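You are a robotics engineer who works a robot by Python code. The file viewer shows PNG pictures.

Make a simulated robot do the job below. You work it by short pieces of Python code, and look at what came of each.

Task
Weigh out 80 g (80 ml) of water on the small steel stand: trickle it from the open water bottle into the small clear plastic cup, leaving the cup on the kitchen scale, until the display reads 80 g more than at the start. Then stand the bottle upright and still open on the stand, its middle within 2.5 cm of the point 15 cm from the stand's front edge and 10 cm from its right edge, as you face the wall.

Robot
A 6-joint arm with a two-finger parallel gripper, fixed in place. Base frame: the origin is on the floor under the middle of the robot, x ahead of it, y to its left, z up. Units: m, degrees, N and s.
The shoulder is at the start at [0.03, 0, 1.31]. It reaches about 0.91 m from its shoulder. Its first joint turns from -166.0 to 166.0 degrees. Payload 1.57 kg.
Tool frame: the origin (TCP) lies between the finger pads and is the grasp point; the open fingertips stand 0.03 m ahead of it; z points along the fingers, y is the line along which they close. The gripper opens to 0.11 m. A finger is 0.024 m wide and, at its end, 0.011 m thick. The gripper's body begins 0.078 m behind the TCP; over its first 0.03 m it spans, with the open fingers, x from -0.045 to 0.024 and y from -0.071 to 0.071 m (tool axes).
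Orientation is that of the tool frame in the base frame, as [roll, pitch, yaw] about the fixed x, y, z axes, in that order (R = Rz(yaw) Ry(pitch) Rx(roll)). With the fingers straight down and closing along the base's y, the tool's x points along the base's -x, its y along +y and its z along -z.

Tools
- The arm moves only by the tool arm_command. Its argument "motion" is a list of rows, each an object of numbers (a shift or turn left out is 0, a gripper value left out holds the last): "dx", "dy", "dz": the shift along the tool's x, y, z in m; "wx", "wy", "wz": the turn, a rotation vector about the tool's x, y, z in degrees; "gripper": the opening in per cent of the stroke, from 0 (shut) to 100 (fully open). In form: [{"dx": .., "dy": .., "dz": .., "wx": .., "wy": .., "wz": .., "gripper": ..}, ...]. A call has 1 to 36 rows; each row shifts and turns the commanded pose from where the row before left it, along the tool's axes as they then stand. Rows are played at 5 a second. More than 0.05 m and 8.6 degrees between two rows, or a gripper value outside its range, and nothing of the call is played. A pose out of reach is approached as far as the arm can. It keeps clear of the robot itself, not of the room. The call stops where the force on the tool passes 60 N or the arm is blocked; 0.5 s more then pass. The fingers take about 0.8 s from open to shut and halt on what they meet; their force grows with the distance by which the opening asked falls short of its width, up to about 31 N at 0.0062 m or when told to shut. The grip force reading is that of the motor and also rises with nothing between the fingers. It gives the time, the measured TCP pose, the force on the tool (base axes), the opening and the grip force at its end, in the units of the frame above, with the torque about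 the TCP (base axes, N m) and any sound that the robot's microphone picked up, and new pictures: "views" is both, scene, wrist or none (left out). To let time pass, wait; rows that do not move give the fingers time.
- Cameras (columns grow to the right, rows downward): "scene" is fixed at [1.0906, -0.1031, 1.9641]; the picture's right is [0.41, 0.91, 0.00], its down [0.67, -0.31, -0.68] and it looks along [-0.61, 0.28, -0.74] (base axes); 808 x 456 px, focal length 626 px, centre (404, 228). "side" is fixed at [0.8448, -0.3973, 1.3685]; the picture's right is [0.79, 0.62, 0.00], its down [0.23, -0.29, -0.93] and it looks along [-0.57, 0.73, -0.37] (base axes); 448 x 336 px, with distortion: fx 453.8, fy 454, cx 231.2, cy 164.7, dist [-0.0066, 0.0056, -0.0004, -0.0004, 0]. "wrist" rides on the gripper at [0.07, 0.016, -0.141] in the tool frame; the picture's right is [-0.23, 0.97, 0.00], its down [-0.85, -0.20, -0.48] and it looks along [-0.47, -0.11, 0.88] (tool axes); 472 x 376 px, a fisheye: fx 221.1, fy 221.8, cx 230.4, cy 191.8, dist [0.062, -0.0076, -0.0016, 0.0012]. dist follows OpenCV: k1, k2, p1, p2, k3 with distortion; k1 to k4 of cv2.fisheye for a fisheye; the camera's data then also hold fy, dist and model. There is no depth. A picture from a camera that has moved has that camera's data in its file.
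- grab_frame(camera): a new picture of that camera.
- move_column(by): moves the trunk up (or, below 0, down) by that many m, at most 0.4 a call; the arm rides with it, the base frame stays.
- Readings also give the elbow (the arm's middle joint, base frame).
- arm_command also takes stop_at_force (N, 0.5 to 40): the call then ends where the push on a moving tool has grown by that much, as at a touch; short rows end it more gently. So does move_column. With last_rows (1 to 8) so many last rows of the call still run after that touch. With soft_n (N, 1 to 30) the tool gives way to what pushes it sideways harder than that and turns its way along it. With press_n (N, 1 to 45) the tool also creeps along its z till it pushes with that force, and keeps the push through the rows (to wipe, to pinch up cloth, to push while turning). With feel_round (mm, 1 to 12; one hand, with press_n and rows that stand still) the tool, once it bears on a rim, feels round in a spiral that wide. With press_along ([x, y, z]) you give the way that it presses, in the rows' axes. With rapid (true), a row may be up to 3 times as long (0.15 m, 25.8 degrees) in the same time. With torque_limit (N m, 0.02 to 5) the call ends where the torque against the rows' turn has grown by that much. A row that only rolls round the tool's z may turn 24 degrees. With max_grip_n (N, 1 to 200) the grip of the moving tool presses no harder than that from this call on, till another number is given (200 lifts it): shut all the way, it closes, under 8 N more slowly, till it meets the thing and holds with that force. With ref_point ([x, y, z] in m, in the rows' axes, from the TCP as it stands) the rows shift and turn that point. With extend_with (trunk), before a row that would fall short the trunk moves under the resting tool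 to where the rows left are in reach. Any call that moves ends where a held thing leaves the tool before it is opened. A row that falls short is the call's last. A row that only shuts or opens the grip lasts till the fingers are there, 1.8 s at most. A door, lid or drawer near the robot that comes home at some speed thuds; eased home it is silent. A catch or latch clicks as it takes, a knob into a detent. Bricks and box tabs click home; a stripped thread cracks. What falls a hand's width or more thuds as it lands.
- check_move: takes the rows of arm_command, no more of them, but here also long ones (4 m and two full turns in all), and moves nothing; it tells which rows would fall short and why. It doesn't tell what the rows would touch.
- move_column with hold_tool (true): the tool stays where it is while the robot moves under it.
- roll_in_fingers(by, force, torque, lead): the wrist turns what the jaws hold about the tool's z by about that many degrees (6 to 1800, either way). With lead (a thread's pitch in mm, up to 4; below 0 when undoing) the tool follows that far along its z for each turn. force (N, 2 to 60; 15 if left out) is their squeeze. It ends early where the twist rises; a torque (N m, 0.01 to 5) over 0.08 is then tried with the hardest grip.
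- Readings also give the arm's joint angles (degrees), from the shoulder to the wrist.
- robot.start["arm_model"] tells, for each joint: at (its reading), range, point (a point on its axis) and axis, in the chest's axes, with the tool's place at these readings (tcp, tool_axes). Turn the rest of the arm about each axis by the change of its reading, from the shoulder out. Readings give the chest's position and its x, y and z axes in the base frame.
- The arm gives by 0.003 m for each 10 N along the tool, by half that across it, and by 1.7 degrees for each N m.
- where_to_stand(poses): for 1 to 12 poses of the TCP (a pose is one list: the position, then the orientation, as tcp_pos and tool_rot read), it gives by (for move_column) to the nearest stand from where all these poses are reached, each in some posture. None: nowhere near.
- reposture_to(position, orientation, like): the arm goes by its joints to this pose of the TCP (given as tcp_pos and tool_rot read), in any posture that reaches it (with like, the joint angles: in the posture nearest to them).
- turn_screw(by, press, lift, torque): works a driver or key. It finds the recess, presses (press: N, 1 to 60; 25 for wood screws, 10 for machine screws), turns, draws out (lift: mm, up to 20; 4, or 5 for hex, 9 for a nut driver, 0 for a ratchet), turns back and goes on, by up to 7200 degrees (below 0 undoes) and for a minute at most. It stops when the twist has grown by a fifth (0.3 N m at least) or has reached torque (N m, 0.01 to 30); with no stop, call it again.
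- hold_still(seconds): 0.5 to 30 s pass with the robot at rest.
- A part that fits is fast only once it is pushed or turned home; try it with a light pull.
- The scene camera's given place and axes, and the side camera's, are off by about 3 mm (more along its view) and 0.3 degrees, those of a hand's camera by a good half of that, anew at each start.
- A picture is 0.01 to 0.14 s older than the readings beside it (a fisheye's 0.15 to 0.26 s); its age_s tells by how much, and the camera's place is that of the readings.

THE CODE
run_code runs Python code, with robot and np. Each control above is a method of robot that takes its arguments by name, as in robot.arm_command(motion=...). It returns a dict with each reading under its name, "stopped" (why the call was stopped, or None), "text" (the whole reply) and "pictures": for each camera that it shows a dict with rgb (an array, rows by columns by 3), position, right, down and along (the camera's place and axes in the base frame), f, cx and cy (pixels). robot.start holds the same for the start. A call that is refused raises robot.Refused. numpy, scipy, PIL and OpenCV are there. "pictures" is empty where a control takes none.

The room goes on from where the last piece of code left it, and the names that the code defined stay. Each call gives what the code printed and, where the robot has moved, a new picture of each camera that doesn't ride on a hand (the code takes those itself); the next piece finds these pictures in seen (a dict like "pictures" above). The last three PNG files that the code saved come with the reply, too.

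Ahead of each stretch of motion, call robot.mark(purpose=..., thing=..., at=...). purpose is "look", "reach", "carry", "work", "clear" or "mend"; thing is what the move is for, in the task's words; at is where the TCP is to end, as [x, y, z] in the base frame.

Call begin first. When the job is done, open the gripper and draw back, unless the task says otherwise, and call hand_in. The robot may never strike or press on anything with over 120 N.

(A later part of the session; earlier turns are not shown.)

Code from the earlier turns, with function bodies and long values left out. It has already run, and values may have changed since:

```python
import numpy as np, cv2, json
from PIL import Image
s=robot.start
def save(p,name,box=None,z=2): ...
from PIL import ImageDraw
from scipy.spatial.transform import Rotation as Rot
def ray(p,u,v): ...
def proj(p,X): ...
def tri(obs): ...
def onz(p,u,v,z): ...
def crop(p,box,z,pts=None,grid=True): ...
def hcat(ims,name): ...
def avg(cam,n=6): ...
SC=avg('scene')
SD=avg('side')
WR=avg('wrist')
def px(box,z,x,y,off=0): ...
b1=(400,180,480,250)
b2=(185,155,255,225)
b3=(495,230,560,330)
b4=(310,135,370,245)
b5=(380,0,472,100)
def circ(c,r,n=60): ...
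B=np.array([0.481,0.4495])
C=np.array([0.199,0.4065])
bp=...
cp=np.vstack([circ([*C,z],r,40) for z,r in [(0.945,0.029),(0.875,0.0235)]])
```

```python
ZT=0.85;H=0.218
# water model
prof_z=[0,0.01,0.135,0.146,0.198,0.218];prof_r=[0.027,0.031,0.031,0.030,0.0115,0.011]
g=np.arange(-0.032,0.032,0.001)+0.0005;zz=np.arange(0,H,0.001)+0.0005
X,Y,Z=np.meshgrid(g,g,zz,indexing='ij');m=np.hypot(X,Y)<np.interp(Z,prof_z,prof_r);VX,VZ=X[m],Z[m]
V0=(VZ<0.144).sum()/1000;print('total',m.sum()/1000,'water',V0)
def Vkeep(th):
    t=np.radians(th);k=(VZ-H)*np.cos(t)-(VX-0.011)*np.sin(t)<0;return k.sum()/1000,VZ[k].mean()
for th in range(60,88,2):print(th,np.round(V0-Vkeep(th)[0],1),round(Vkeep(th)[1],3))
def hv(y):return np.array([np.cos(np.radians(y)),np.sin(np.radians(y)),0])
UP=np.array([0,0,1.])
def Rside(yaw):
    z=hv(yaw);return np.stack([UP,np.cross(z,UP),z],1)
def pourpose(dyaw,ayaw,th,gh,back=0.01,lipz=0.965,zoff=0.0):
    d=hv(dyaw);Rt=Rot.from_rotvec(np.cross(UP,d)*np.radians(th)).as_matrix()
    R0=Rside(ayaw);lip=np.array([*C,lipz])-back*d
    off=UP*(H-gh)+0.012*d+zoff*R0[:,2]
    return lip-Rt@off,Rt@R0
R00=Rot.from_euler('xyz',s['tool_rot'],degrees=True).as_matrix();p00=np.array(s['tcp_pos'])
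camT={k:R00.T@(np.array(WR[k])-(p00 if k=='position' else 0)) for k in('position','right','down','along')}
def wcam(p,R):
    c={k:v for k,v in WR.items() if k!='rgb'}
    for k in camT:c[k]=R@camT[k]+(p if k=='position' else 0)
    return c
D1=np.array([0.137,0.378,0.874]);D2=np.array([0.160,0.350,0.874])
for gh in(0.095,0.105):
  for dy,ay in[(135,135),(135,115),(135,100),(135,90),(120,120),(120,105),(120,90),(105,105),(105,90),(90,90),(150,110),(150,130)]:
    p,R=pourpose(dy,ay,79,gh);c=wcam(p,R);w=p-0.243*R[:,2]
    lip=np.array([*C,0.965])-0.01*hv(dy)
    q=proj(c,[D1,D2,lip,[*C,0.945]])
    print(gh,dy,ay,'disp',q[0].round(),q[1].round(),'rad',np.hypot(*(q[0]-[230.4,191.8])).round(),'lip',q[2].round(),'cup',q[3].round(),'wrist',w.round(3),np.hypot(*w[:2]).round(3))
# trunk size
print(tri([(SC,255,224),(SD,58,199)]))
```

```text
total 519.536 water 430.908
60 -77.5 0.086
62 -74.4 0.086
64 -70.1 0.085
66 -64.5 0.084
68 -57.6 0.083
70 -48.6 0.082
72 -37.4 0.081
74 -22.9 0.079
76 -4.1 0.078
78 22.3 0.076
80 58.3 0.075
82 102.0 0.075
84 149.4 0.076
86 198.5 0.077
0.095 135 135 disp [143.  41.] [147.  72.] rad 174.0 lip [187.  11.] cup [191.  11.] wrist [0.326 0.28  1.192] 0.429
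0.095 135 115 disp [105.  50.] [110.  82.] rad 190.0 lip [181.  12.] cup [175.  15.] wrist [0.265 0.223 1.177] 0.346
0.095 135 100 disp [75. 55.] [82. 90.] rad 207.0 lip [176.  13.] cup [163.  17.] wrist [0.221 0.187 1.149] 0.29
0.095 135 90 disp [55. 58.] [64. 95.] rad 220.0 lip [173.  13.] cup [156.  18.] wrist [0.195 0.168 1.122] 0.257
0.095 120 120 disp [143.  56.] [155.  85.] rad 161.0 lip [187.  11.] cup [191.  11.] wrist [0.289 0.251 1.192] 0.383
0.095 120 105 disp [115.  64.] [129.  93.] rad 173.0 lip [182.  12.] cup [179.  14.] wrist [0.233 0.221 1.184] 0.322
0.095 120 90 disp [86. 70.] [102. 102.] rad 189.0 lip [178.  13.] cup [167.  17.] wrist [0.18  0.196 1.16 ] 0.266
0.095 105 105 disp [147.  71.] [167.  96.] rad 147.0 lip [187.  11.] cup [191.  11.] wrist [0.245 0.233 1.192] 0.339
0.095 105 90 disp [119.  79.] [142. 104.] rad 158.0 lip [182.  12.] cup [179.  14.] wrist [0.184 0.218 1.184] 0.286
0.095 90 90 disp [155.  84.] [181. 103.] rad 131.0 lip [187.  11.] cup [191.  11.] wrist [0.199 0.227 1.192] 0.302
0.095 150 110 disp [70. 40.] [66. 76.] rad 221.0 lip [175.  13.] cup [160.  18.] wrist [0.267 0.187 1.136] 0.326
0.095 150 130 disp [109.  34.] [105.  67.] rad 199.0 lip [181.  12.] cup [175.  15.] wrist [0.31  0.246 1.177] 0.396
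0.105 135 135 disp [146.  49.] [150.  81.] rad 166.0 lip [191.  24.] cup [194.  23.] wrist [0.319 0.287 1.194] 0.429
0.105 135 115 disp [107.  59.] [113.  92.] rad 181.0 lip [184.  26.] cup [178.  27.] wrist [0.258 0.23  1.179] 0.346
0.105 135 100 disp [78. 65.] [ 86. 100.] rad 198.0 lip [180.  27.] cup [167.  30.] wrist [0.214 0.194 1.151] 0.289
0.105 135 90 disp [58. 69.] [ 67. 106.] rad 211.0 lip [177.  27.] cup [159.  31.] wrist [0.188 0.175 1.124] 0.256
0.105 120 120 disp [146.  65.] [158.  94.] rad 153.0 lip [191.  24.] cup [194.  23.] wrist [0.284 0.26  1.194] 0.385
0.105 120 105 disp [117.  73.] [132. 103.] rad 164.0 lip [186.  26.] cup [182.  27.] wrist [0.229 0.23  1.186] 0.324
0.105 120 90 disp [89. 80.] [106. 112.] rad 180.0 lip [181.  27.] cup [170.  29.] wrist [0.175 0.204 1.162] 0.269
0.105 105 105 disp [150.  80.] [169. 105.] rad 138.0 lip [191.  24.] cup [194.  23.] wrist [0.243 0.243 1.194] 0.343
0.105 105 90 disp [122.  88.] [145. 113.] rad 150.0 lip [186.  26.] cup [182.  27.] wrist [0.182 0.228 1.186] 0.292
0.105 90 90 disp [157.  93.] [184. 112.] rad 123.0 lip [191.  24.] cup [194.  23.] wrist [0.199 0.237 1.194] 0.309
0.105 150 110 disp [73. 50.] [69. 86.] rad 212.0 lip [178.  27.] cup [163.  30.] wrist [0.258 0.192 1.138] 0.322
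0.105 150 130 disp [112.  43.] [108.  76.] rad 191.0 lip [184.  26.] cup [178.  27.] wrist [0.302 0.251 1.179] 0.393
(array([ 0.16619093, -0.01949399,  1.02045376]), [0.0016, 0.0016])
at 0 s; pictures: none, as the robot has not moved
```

```python
from scipy.optimize import least_squares
AM=s['arm_model'];q0=np.array(AM['at']);CH=np.array(s['chest position'])
def fk(q,ch=CH,pts=False):
    R=np.eye(3);t=np.zeros(3);out=[]
    for i in range(7):
        a=np.array(AM['axis'][i]);c=np.array(AM['point'][i]);out.append(R@c+t+ch)
        if not a.any():continue
        Ri=Rot.from_rotvec(a/np.linalg.norm(a)*np.radians(q[i]-q0[i])).as_matrix()
        t=t+R@(c-Ri@c);R=R@Ri
    p=R@np.array(AM['tcp'])+t+ch;Rt=R@np.array(AM['tool_axes']).T
    return (p,Rt,out) if pts else (p,Rt)
def ik(p,R,q,ch=CH):
    idx=[0,1,3,4,5,6]
    def f(x):
        qq=np.zeros(7);qq[idx]=x;a,b=fk(qq,ch)
        return np.r_[(a-p)*3,Rot.from_matrix(b@R.T).as_rotvec()]
    r=least_squares(f,np.array(q)[idx]);qq=np.zeros(7);qq[idx]=r.x;return qq,np.linalg.norm(r.fun)
def slerp(Ra,Rb,t):return Ra@Rot.from_rotvec(Rot.from_matrix(Ra.T@Rb).as_rotvec()*t).as_matrix()
def ease(t):t=np.clip(t,0,1);return t*t*(3-2*t)
def pose(r):return np.array(r['tcp_pos']),Rot.from_euler('xyz',r['tool_rot'],degrees=True).as_matrix()
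def rows(start,path,grip=None):
    p,R=start;o=[]
    for i,(a,b) in enumerate(path):
        d=R.T@(a-p);w=np.degrees(Rot.from_matrix(R.T@b).as_rotvec())
        r=dict(zip(['dx','dy','dz','wx','wy','wz'],map(float,np.r_[d,w])))
        if grip is not None:r['gripper']=float(grip[i] if np.ndim(grip) else grip)
        o.append(r);p,R=a,b
    return o
def line(a,b,n):return [(a[0]+(b[0]-a[0])*ease(t),slerp(a[1],b[1],ease(t))) for t in np.arange(1,n+1)/n]
def sim(path,q,every=3,ch=CH):
    for i,(p,R) in enumerate(path):
        q,e=ik(p,R,q,ch)
        if i%every==every-1 or i==len(path)-1:
            o=fk(q,ch,True)[2];print(i,p.round(3),q.round(0),round(e,4),'wrist',o[5].round(3),'r',np.hypot(*o[5][:2]).round(3))
    return q
GH=0.10;AY=95
G=(np.array([*B,ZT+GH]),Rside(AY));PG=(G[0]-0.105*hv(AY)+0.005*UP,G[1])
path1=line(pose(s),PG,24)
q=sim(path1,q0);q=sim(line(PG,G,6),q)
print('pour')
DY,PY=123,108
a=pourpose(DY,PY,55,GH,back=0.03,lipz=1.03)
q=sim(line((G[0]+0.04*UP,G[1]),a,12),q)
q=sim([pourpose(DY,PY,t,GH,lipz=z) for t,z in[(65,0.995),(72,0.97),(76,0.965),(81,0.962),(85,0.96)]],q,1)
print('place')
T=np.array([0.394,0.173])
q=sim([a],q);q=sim(line(a,(np.array([*T,ZT+GH]),Rside(108)),12),q)
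print(robot.check_move(motion=rows(pose(s),path1+line(PG,G,6)))['text'])
```

```text
2 [0.541 0.023 1.189] [ -1.  36.   0.  85. -17.  73. -18.] 0.0 wrist [0.553 0.011 1.432] r 0.553
5 [0.535 0.061 1.162] [ -1.  43.   0.  80. -11.  80. -17.] 0.0 wrist [0.577 0.014 1.396] r 0.577
8 [0.526 0.115 1.122] [ -2.  52.   0.  74.  -0.  88. -15.] 0.0 wrist [0.6   0.016 1.332] r 0.6
11 [0.517 0.177 1.077] [ -2.  63.   0.  71.  14.  93. -12.] 0.0 wrist [0.607 0.021 1.241] r 0.607
14 [0.507 0.239 1.032] [ -4.  74.   0.  69.  31.  96. -11.] 0.0 wrist [0.59  0.036 1.137] r 0.591
17 [0.498 0.292 0.993] [ -7.  85.   0.  66.  47. 100. -11.] 0.0 wrist [0.557 0.062 1.044] r 0.561
20 [0.492 0.33  0.966] [-10.  93.   0.  63.  58. 104. -11.] 0.0 wrist [0.525 0.09  0.979] r 0.533
23 [0.49  0.345 0.955] [-12.  97.   0.  61.  63. 106. -11.] 0.0 wrist [0.511 0.103 0.955] r 0.522
2 [0.486 0.397 0.952] [-18.  98.   0.  57.  70. 102.  -7.] 0.0 wrist [0.507 0.155 0.953] r 0.53
5 [0.481 0.45  0.95 ] [-24. 101.   0.  50.  77.  97.  -2.] 0.0 wrist [0.502 0.207 0.95 ] r 0.543
pour
2 [0.448 0.425 0.987] [-23.  84.   0.  77.  75.  92. -12.] 0.0 wrist [0.476 0.186 1.021] r 0.511
5 [0.376 0.372 0.981] [-22.  69.   0. 103.  79.  74. -22.] 0.0 wrist [0.41  0.156 1.088] r 0.439
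8 [0.304 0.319 0.975] [-26.  58.   0. 124.  94.  54. -33.] 0.0 wrist [0.332 0.146 1.144] r 0.363
11 [0.272 0.295 0.972] [-29.  54.   0. 132. 106.  47. -41.] 0.0 wrist [0.292 0.147 1.164] r 0.327
0 [0.265 0.304 0.956] [-38.  53.   0. 133. 125.  38. -47.] 0.0 wrist [0.267 0.187 1.169] r 0.326
1 [0.268 0.301 0.945] [-42.  53.   0. 132. 139.  32. -54.] 0.0 wrist [0.254 0.206 1.168] r 0.327
2 [0.268 0.3   0.948] [-45.  52.   0. 132. 147.  28. -58.] 0.0 wrist [0.247 0.218 1.176] r 0.329
3 [0.269 0.299 0.955] [-49.  49.   0. 132. 161.  22. -66.] 0.0 wrist [0.236 0.234 1.187] r 0.332
4 [0.269 0.299 0.962] [-51.  48.   0. 132. 176.  18. -76.] 0.0 wrist [0.227 0.247 1.196] r 0.336
place
0 [0.272 0.295 0.972] [-29.  54.   0. 132. 106.  47. -41.] 0.0 wrist [0.292 0.147 1.164] r 0.327
2 [0.291 0.276 0.969] [-20.  59.   0. 128.  89.  55. -38.] 0.0 wrist [0.326 0.106 1.139] r 0.343
5 [0.333 0.234 0.961] [ -4.  71.   0. 111.  58.  74. -30.] 0.0 wrist [0.394 0.025 1.069] r 0.394
8 [0.375 0.192 0.953] [  5.  86.   0.  87.  35. 102. -27.] 0.0 wrist [ 0.449 -0.037  0.989] r 0.45
11 [0.394 0.173 0.95 ] [  8.  94.   0.  74.  26. 117. -28.] 0.0 wrist [ 0.469 -0.058  0.95 ] r 0.473
every row is in reach
at 0 s; pictures: scene, side
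```

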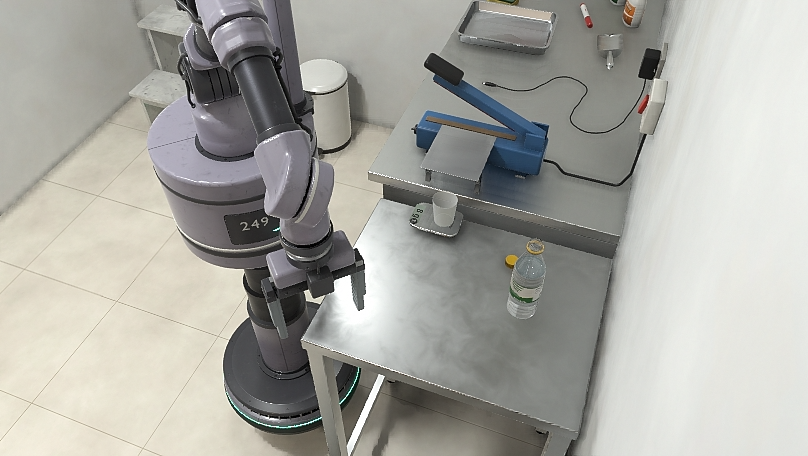

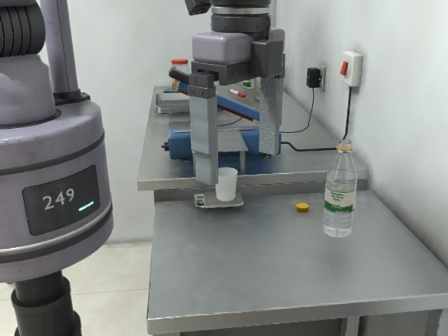

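```python
def clear(cam,X,q,ch=CH):
    p,R,o=fk(q,ch,True);L=np.array(X)+np.linspace(0.0,0.7,300)[:,None]*(cam['position']-X)/np.linalg.norm(cam['position']-X)
    l=(L-p)@R
    def box(lo,hi):
        d=np.maximum(np.array(lo)-l,l-np.array(hi));return (np.linalg.norm(np.maximum(d,0),axis=1)+np.minimum(d.max(1),0)).min()
    def cap(a,b,r):
        t=np.clip((L-a)@(b-a)/((b-a)@(b-a)),0,1);return np.linalg.norm(L-a-t[:,None]*(b-a),axis=1).min()-r
    return round(min(box([-.03,-.065,-.13],[.028,.065,-.078]),box([-.012,.03,-.08],[.012,.046,.03]),box([-.012,-.046,-.08],[.012,-.03,.03]),box([.05,-.005,-.19],[.10,.04,-.135]),cap(p-0.13*R[:,2],o[5],0.05),cap(o[5],o[3],0.06),cap(p-0.09*R[:,0],p+0.045*R[:,0],0.032)),3)
for dz in(0,-0.08):
 ch=CH+dz*UP
 for dy,ay in[(135,135),(135,125),(135,120),(125,125),(125,118),(115,115),(115,125),(115,135),(105,105),(105,115),(105,125),(95,110),(125,140),(135,150)]:
    q=np.array([-29,54,0,132,90,47,-41.]);out=[]
    for th in(55,70,76,81,85):
        p,R=pourpose(dy,ay,th,GH);q,e=ik(p,R,q,ch);out.append(q.copy())
    p,R=pourpose(dy,ay,81,GH);c=wcam(p,R);w=p-0.243*R[:,2]
    print(dz,dy,ay,out[2][3:].round(),out[3][3:].round(),out[4][4].round(),'r',np.hypot(*w[:2]).round(3),'disp',proj(c,[D1])[0].round(),'scene cup/disp',clear(SC,np.array([*C,0.96]),out[3],ch),clear(SC,(D1+D2)/2,out[3],ch),'side cup',clear(SD,np.array([*C,0.96]),out[3],ch))
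```

```text
0 135 135 [113.  40.  23.  37.] [114.  27.  20.  54.] 13.0 r 0.429 disp [144.  42.] scene cup/disp -0.01 -0.02 side cup -0.005
0 135 125 [122.  99.  17. -18.] [123. 103.  11. -16.] 105.0 r 0.386 disp [124.  47.] scene cup/disp -0.007 -0.018 side cup -0.005
0 135 120 [125. 125.  22. -46.] [126. 138.  16. -55.] 155.0 r 0.366 disp [115.  49.] scene cup/disp -0.001 -0.017 side cup -0.005
0 125 125 [120.  62.  18.  28.] [120.  43.  14.  51.] 21.0 r 0.4 disp [143.  53.] scene cup/disp -0.0 -0.018 side cup -0.006
0 125 118 [125. 110.  16. -19.] [126. 112.   9. -14.] 104.0 r 0.37 disp [130.  56.] scene cup/disp 0.006 -0.016 side cup -0.006
0 115 115 [126.  92.  15.   9.] [126.  71.  10.  36.] 35.0 r 0.371 disp [144.  63.] scene cup/disp 0.017 -0.024 side cup -0.005
0 115 125 [118.  42.  25.  52.] [117.  27.  25.  70.] 15.0 r 0.412 disp [163.  58.] scene cup/disp 0.013 -0.024 side cup -0.003
0 115 135 [108.  22.  41.  63.] [108.  14.  42.  73.] 7.0 r 0.452 disp [182.  53.] scene cup/disp -0.017 -0.029 side cup -0.005
0 105 105 [132. 123.  17. -10.] [131. 112.   9.   7.] 68.0 r 0.345 disp [148.  73.] scene cup/disp 0.038 -0.027 side cup 0.006
0 105 115 [124.  64.  21.  42.] [123.  44.  20.  66.] 27.0 r 0.382 disp [166.  68.] scene cup/disp 0.027 -0.027 side cup -0.008
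0 105 125 [116.  36.  35.  61.] [115.  26.  35.  74.] 17.0 r 0.42 disp [185.  63.] scene cup/disp 0.003 -0.027 side cup -0.013
0 95 110 [127.  71.  24.  43.] [125.  52.  23.  66.] 36.0 r 0.371 disp [180.  74.] scene cup/disp 0.027 -0.015 side cup 0.0
0 125 140 [106.  17.  40.  59.] [106.   9.  40.  70.] 3.0 r 0.462 disp [172.  45.] scene cup/disp -0.024 -0.022 side cup -0.006
0 135 150 [98.  8. 47. 56.] [99.  2. 46. 65.] -4.0 r 0.491 disp [172.  35.] scene cup/disp -0.049 -0.015 side cup -0.005
-0.08 135 135 [117.  25.  31.  50.] [117.  14.  29.  63.] 4.0 r 0.429 disp [144.  42.] scene cup/disp -0.01 -0.02 side cup -0.005
-0.08 135 125 [125.  62.  18.  19.] [126.  46.  13.  40.] 23.0 r 0.386 disp [124.  47.] scene cup/disp -0.007 -0.018 side cup -0.005
-0.08 135 120 [130.  95.  17. -13.] [130.  93.  10.  -5.] 78.0 r 0.366 disp [115.  49.] scene cup/disp -0.001 -0.017 side cup -0.005
-0.08 125 125 [124.  36.  24.  51.] [123.  20.  24.  70.] 7.0 r 0.4 disp [143.  53.] scene cup/disp -0.0 -0.018 side cup -0.006
-0.08 125 118 [130.  68.  15.  25.] [129.  42.  12.  55.] 14.0 r 0.37 disp [130.  56.] scene cup/disp 0.006 -0.016 side cup -0.006
-0.08 115 115 [130.  52.  18.  49.] [129.  28.  18.  76.] 10.0 r 0.371 disp [144.  63.] scene cup/disp 0.017 -0.024 side cup -0.005
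-0.08 115 125 [122.  27.  33.  65.] [121.  15.  35.  78.] 6.0 r 0.412 disp [163.  58.] scene cup/disp 0.013 -0.024 side cup -0.003
-0.08 115 135 [113.  14.  49.  67.] [112.   7.  51.  76.] 2.0 r 0.452 disp [182.  53.] scene cup/disp -0.017 -0.029 side cup -0.005
-0.08 105 105 [136.  77.  14.  38.] [134.  40.  13.  79.] 13.0 r 0.345 disp [148.  73.] scene cup/disp 0.038 -0.027 side cup 0.006
-0.08 105 115 [128.  40.  27.  65.] [127.  24.  29.  83.] 13.0 r 0.382 disp [166.  68.] scene cup/disp 0.027 -0.027 side cup -0.008
-0.08 105 125 [120.  25.  42.  69.] [119.  16.  44.  80.] 9.0 r 0.42 disp [185.  63.] scene cup/disp 0.003 -0.027 side cup -0.013
-0.08 95 110 [131.  47.  29.  66.] [129.  31.  31.  84.] 20.0 r 0.371 disp [180.  74.] scene cup/disp 0.027 -0.015 side cup 0.0
-0.08 125 140 [110.  11.  48.  63.] [109.   4.  49.  71.] -2.0 r 0.462 disp [172.  45.] scene cup/disp -0.024 -0.022 side cup -0.006
-0.08 135 150 [102.   3.  55.  57.] [102.  -3.  55.  65.] -7.0 r 0.491 disp [172.  35.] scene cup/disp -0.049 -0.015 side cup -0.005
at 0 s; pictures: none, as the robot has not moved
```

```python
def show(r):
    print({k:r.get(k) for k in('stopped','clock','tcp_pos','tool_rot','ft_force','wrist_torque','gripper_width','finger_force','joint angles','chest position')}, {k:v for k,v in r.items() if 'sound' in k or 'mean' in k or 'heard' in k})
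robot.mark(purpose='reach',thing='open water bottle',at=[float(x) for x in G[0]])
path1=line(pose(s),PG,22)
r=robot.arm_command(motion=rows(pose(s),path1,100),views='wrist');print(r['text'])
W1=avg('wrist',3)
im=crop(W1,(0,0,472,376),3,proj(W1,np.vstack([bp,cp])),False);im.save('a.png')
crop(W1,(0,0,472,376),3,None,False).save('b.png')
```

```text
clock: 4.8
tcp_pos: [0.4881, 0.3452, 0.9546]
tool_rot: [147.0, -89.9, 128.0]
ft_force: [1.1, -0.3, 0.4]
wrist_torque: [0.03, 0.0, 0.0]
gripper_width: 0.1098
finger_force: 0.0
joint angles: [-12.2, 96.5, 0.0, 61.2, 63.1, 105.5, -11.3]
elbow: [0.3575, 0.0706, 1.2336]
joints allow a turn about the tool's z of: [180.0, -160.0]
trunk travel left (down, up): [-0.303, 0.287]
chest position: [0.0002, 0.0007, 1.3097]
chest axes: [[1.0, 0.0, 0.0], [0.0, 1.0, -0.0001], [0.0, 0.0001, 1.0]]
at 5 s; pictures: scene, side, a.png, b.png
```

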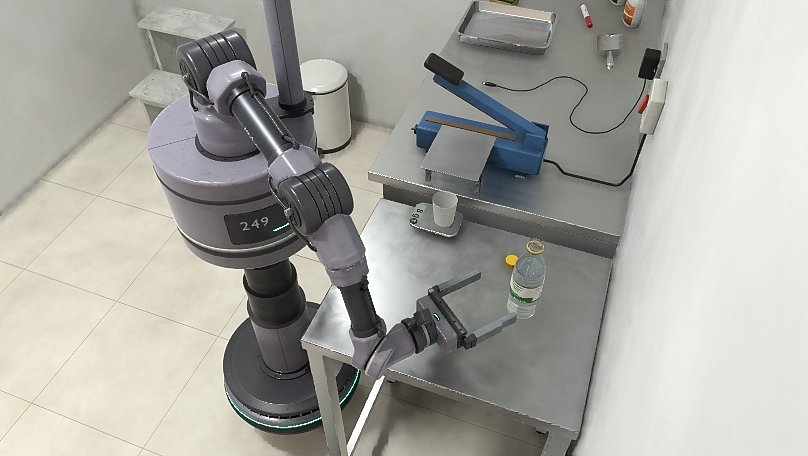

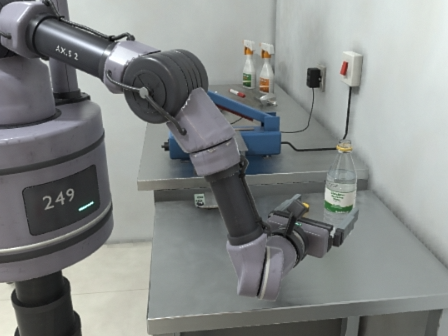

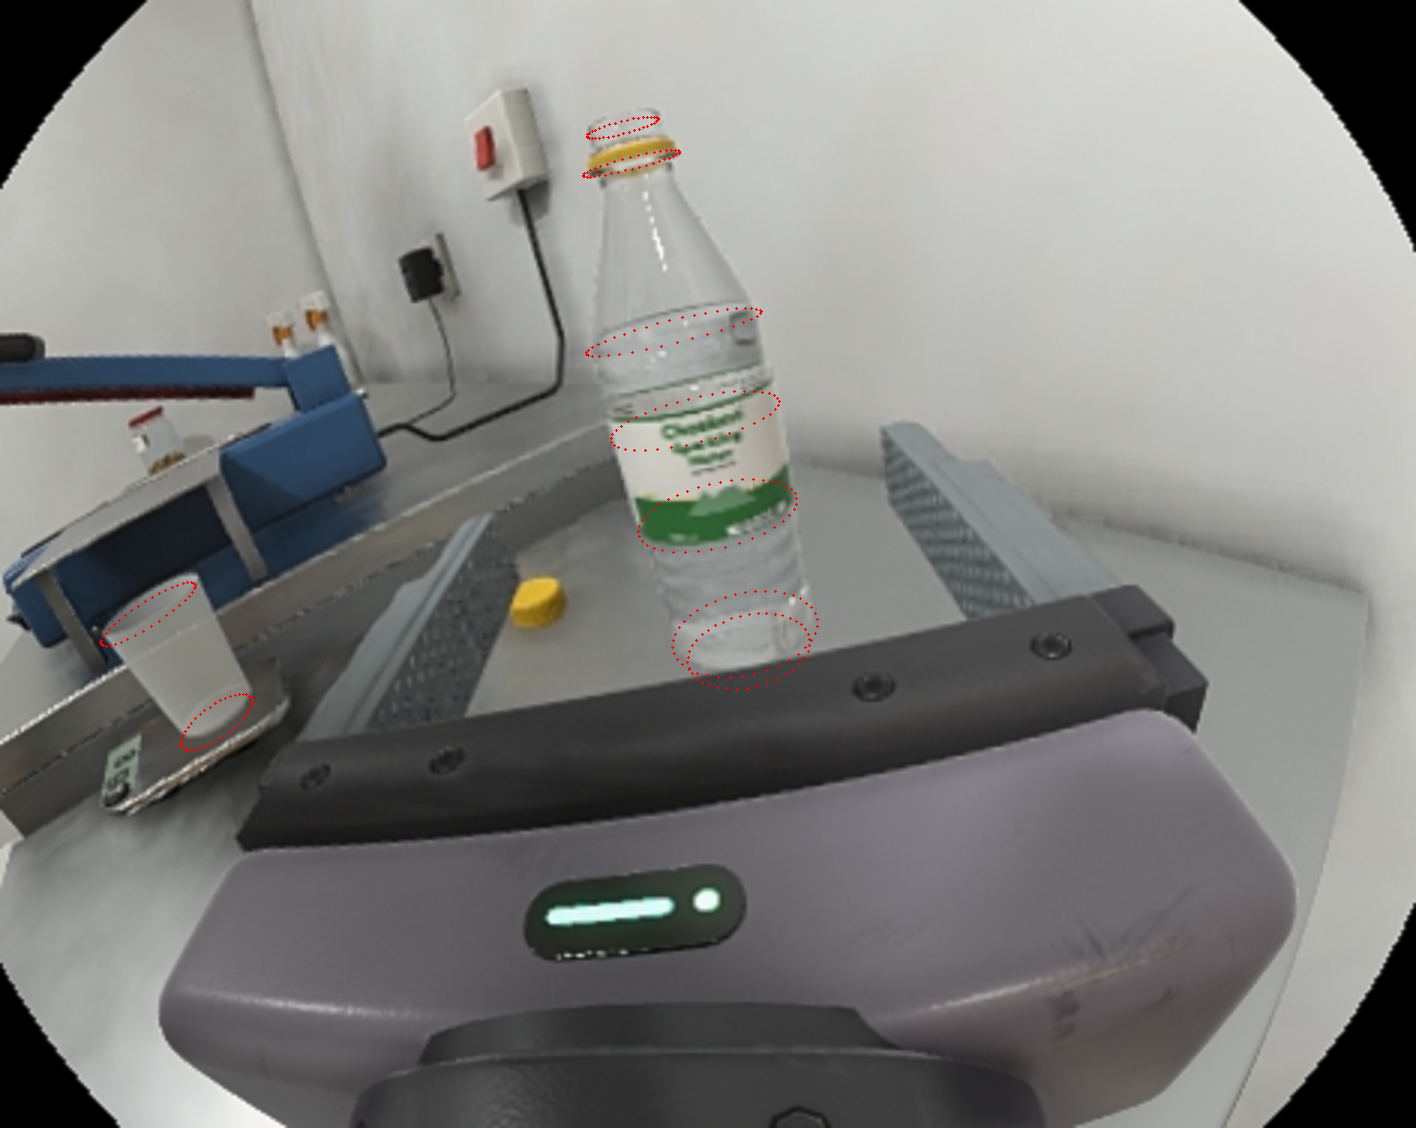

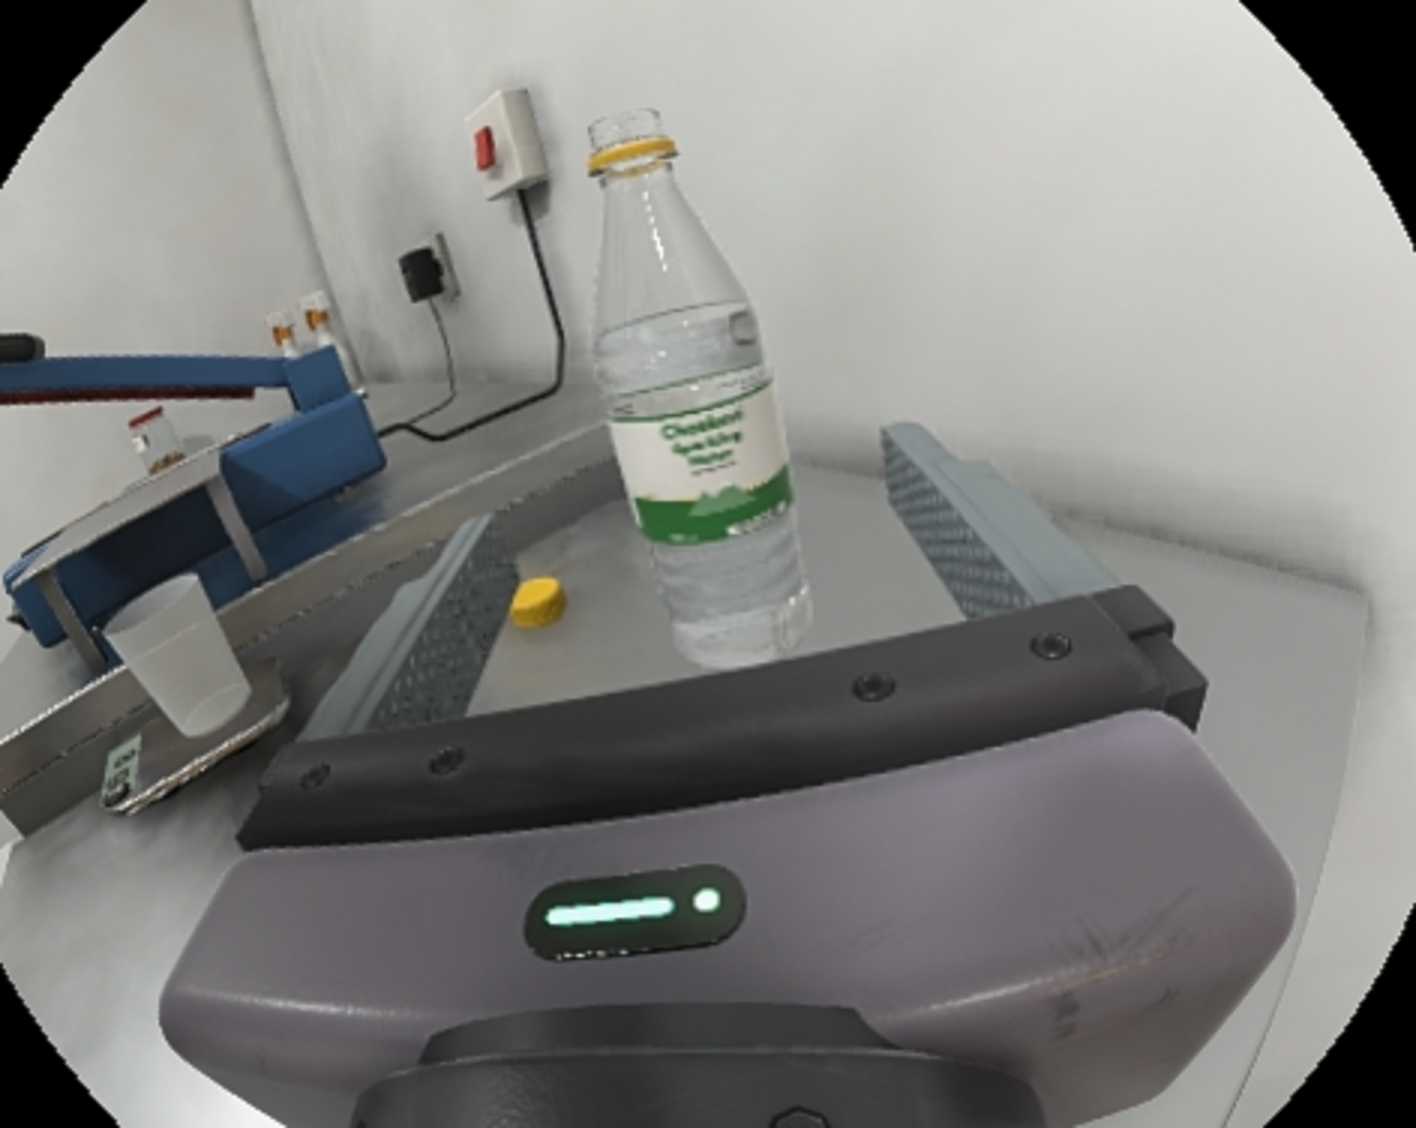

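```python
G=(np.array([0.481,0.449,0.947]),Rside(AY))
robot.mark(purpose='reach',thing='open water bottle',at=[float(x) for x in G[0]])
pa=line(pose(r),G,8)
r=robot.arm_command(motion=rows(pose(r),pa,[100,100,100,100,96,92,88,84]));show(r)
r=robot.arm_command(motion=[{'gripper':0},{}],max_grip_n=20,views='wrist');print(r['text'])
W2=avg('wrist',3);rG=r
crop(W2,(0,0,472,376),3,proj(W2,bp),False).save('a.png')
```

```text
{'stopped': None, 'clock': 6.8, 'tcp_pos': [0.4811, 0.4487, 0.9482], 'tool_rot': [-53.4, -89.6, -31.3], 'ft_force': [0.3, 0.5, 0.5], 'wrist_torque': [0.02, 0.0, -0.03], 'gripper_width': 0.092, 'finger_force': 0.1, 'joint angles': [-23.6, 101.4, 0.0, 49.3, 76.4, 97.7, -1.4], 'chest position': [0.0002, 0.0006, 1.3098]} {}
clock: 8.8
tcp_pos: [0.4802, 0.4475, 0.9491]
tool_rot: [81.9, -90.0, -166.8]
ft_force: [0.5, 0.3, 0.8]
mean force: [0.1, 0.12, 0.19]
wrist_torque: [0.02, -0.01, 0.02]
gripper_width: 0.061
finger_force: 18.3
joint angles: [-23.6, 101.0, 0.0, 50.0, 76.5, 97.5, -1.9]
elbow: [0.3337, 0.1327, 1.208]
joints allow a turn about the tool's z of: [170.0, -170.0]
trunk travel left (down, up): [-0.303, 0.287]
chest position: [0.0002, 0.0005, 1.3098]
chest axes: [[1.0, 0.0, 0.0], [0.0, 1.0, 0.0], [0.0, 0.0, 1.0]]
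at 9 s; pictures: scene, side, a.png
```

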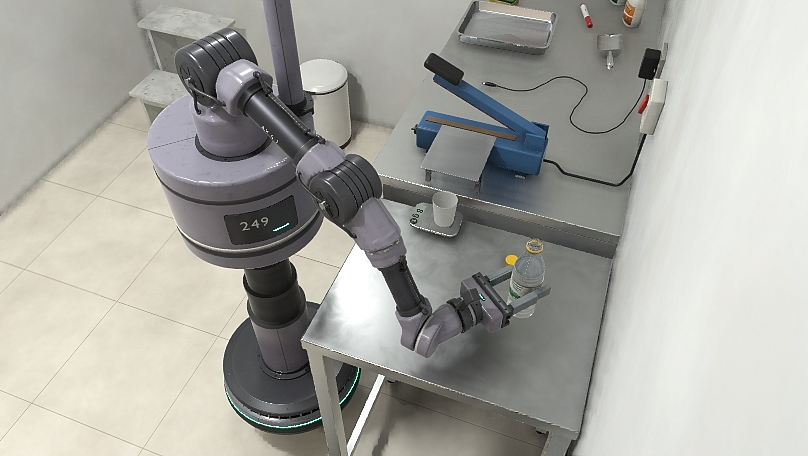

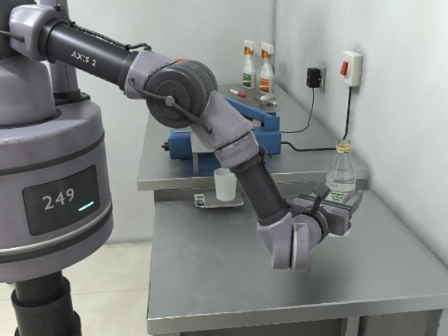

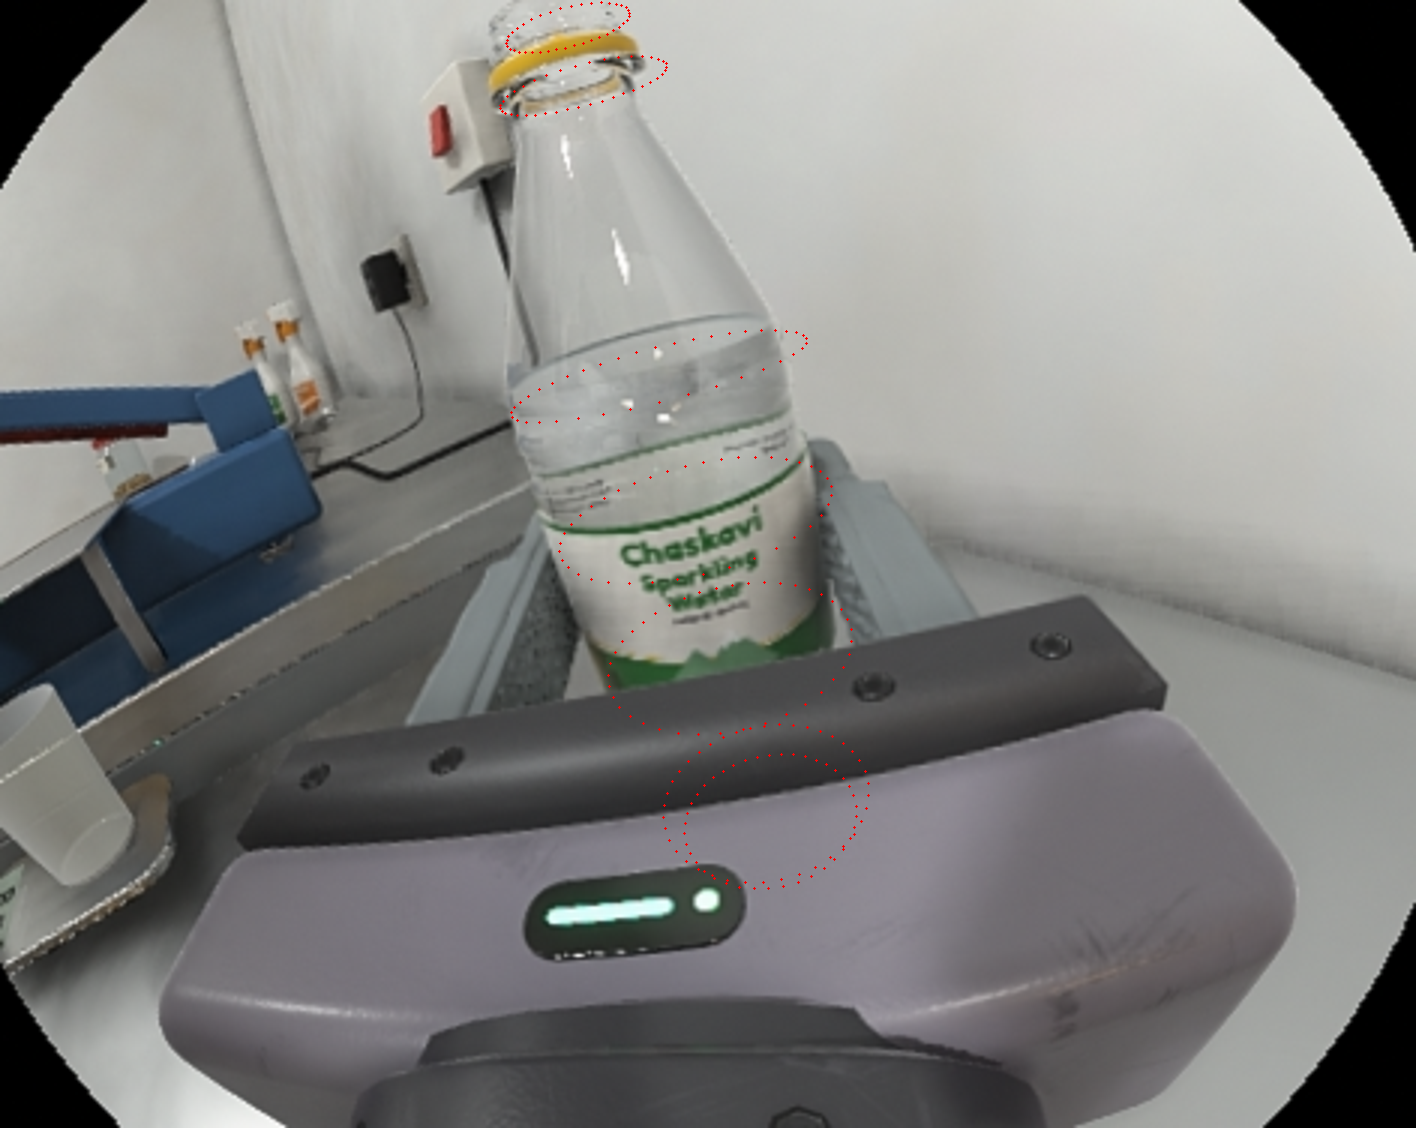

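```python
GH=0.098;DY,PY=122,124
C=np.array([0.1985,0.4065])
def PP(th,back=0.01,lipz=0.965):return pourpose(DY,PY,th,GH,back=back,lipz=lipz,zoff=0.002)
def bottle_pts(p,R):
    a=np.linspace(0,2*np.pi,36,endpoint=False);o=[]
    for h,rr in[(0,0.028),(0.01,0.032),(0.07,0.032),(0.135,0.032),(0.148,0.03),(0.165,0.025),(0.18,0.019),(0.196,0.013),(0.205,0.0165),(0.218,0.0125)]:
        o.append(np.stack([0*a+h-GH,rr*np.cos(a),0.002+rr*np.sin(a)],1))
    return np.vstack(o)@R.T+p
def cupclear(P):
    rr=np.hypot(*(P[:,:2]-C).T);return np.hypot(np.maximum(rr-0.03,0),np.maximum(P[:,2]-0.946,0)).min()
st=pose(r);E=PP(60,0.018,1.01);n=28;pa=[]
for i in range(1,n+1):
    t=i/n;e=ease((t-0.1)/0.9);et=ease((t-0.2)/0.8)
    p=st[0]+(E[0]-st[0])*e;p[2]=st[0][2]+0.045*ease(t/0.3)+(E[0][2]-st[0][2]-0.045)*ease((t-0.45)/0.55)
    yaw=AY+(PY-AY)*e
    R=Rot.from_rotvec(np.cross(UP,hv(yaw+DY-PY))*np.radians(60*et)).as_matrix()@Rside(yaw)
    pa.append((p,R))
print([round(bottle_pts(*x)[:,2].min(),3) for x in pa]);print(min(cupclear(bottle_pts(*x)) for x in pa))
sim(pa+[PP(t) for t in(70,76,79,82,85)],np.array(r['joint angles']),4)
ck=robot.check_move(motion=rows(st,pa+[PP(t) for t in(70,76,79,82,85)]))['text'];print(ck)
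if 'every row' in ck:
    robot.mark(purpose='carry',thing='open water bottle',at=[float(x) for x in E[0]])
    r=robot.arm_command(motion=rows(st,pa));print(r['text'])
    W3=avg('wrist',3);S3=avg('scene',3);D3=avg('side',3)
    pts=np.vstack([bottle_pts(*pose(r)),cp])
    crop(W3,(0,0,472,376),3,proj(W3,pts),False).save('a.png')
    hcat([crop(S3,(390,150,490,270),7,proj(S3,pts)),crop(D3,(175,120,275,240),7,proj(D3,pts))],'b.png')
    hcat([crop(S3,(390,150,490,270),7),crop(D3,(175,120,275,240),7)],'c.png')
    print(E[0],np.degrees(Rot.from_matrix(E[1].T@pose(r)[1]).as_rotvec()))
```

```text
[np.float64(0.853), np.float64(0.858), np.float64(0.864), np.float64(0.872), np.float64(0.88), np.float64(0.887), np.float64(0.892), np.float64(0.895), np.float64(0.894), np.float64(0.893), np.float64(0.893), np.float64(0.892), np.float64(0.892), np.float64(0.891), np.float64(0.89), np.float64(0.889), np.float64(0.888), np.float64(0.887), np.float64(0.887), np.float64(0.887), np.float64(0.886), np.float64(0.886), np.float64(0.886), np.float64(0.887), np.float64(0.887), np.float64(0.887), np.float64(0.887), np.float64(0.887)]
0.03795816868128751
3 [0.479 0.447 0.97 ] [-23.  96.   0.  57.  76.  98.  -4.] 0.0 wrist [0.501 0.205 0.97 ] r 0.541
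7 [0.457 0.431 0.994] [-22.  89.   0.  69.  72. 100.  -9.] 0.0 wrist [0.491 0.191 1.002] r 0.527
11 [0.416 0.402 0.994] [-21.  80.   0.  83.  66.  91.  -9.] 0.0 wrist [0.472 0.171 1.044] r 0.502
15 [0.366 0.367 0.99 ] [-22.  69.   0.  97.  63.  75.  -5.] 0.0 wrist [0.443 0.164 1.1  ] r 0.472
19 [0.318 0.333 0.979] [-25.  60.   0. 109.  63.  57.   1.] 0.0 wrist [0.401 0.175 1.143] r 0.438
23 [0.281 0.307 0.967] [-30.  55.   0. 117.  66.  42.   4.] 0.0 wrist [0.358 0.191 1.166] r 0.406
27 [0.267 0.297 0.962] [-33.  54.   0. 121.  68.  36.   6.] 0.0 wrist [0.338 0.199 1.172] r 0.392
31 [0.268 0.296 0.962] [-46.  49.   0. 120.  34.  16.  63.] 0.0 wrist [0.293 0.271 1.203] r 0.399
32 [0.268 0.296 0.968] [-48.  48.   0. 120.  19.  16.  79.] 0.0 wrist [0.286 0.282 1.21 ] r 0.402
every row is in reach
clock: 14.9
tcp_pos: [0.2686, 0.2967, 0.9616]
tool_rot: [-178.1, -30.5, 122.2]
ft_force: [-0.4, -0.6, -5.1]
wrist_torque: [0.05, 0.03, -0.01]
gripper_width: 0.061
finger_force: 17.9
joint angles: [-32.5, 53.9, 0.0, 120.1, 67.5, 36.4, 5.4]
elbow: [0.284, 0.1597, 1.482]
joints allow a turn about the tool's z of: [160.0, -180.0]
trunk travel left (down, up): [-0.303, 0.287]
chest position: [0.0004, 0.0008, 1.3097]
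chest axes: [[1.0, 0.0, -0.0002], [0.0, 1.0, -0.0001], [0.0002, 0.0001, 1.0]]
[0.26687768 0.29720456 0.9621233 ] [ 0.00075583  0.49383105 -0.18968123]
at 15 s; pictures: scene, side, a.png, b.png, c.png
```

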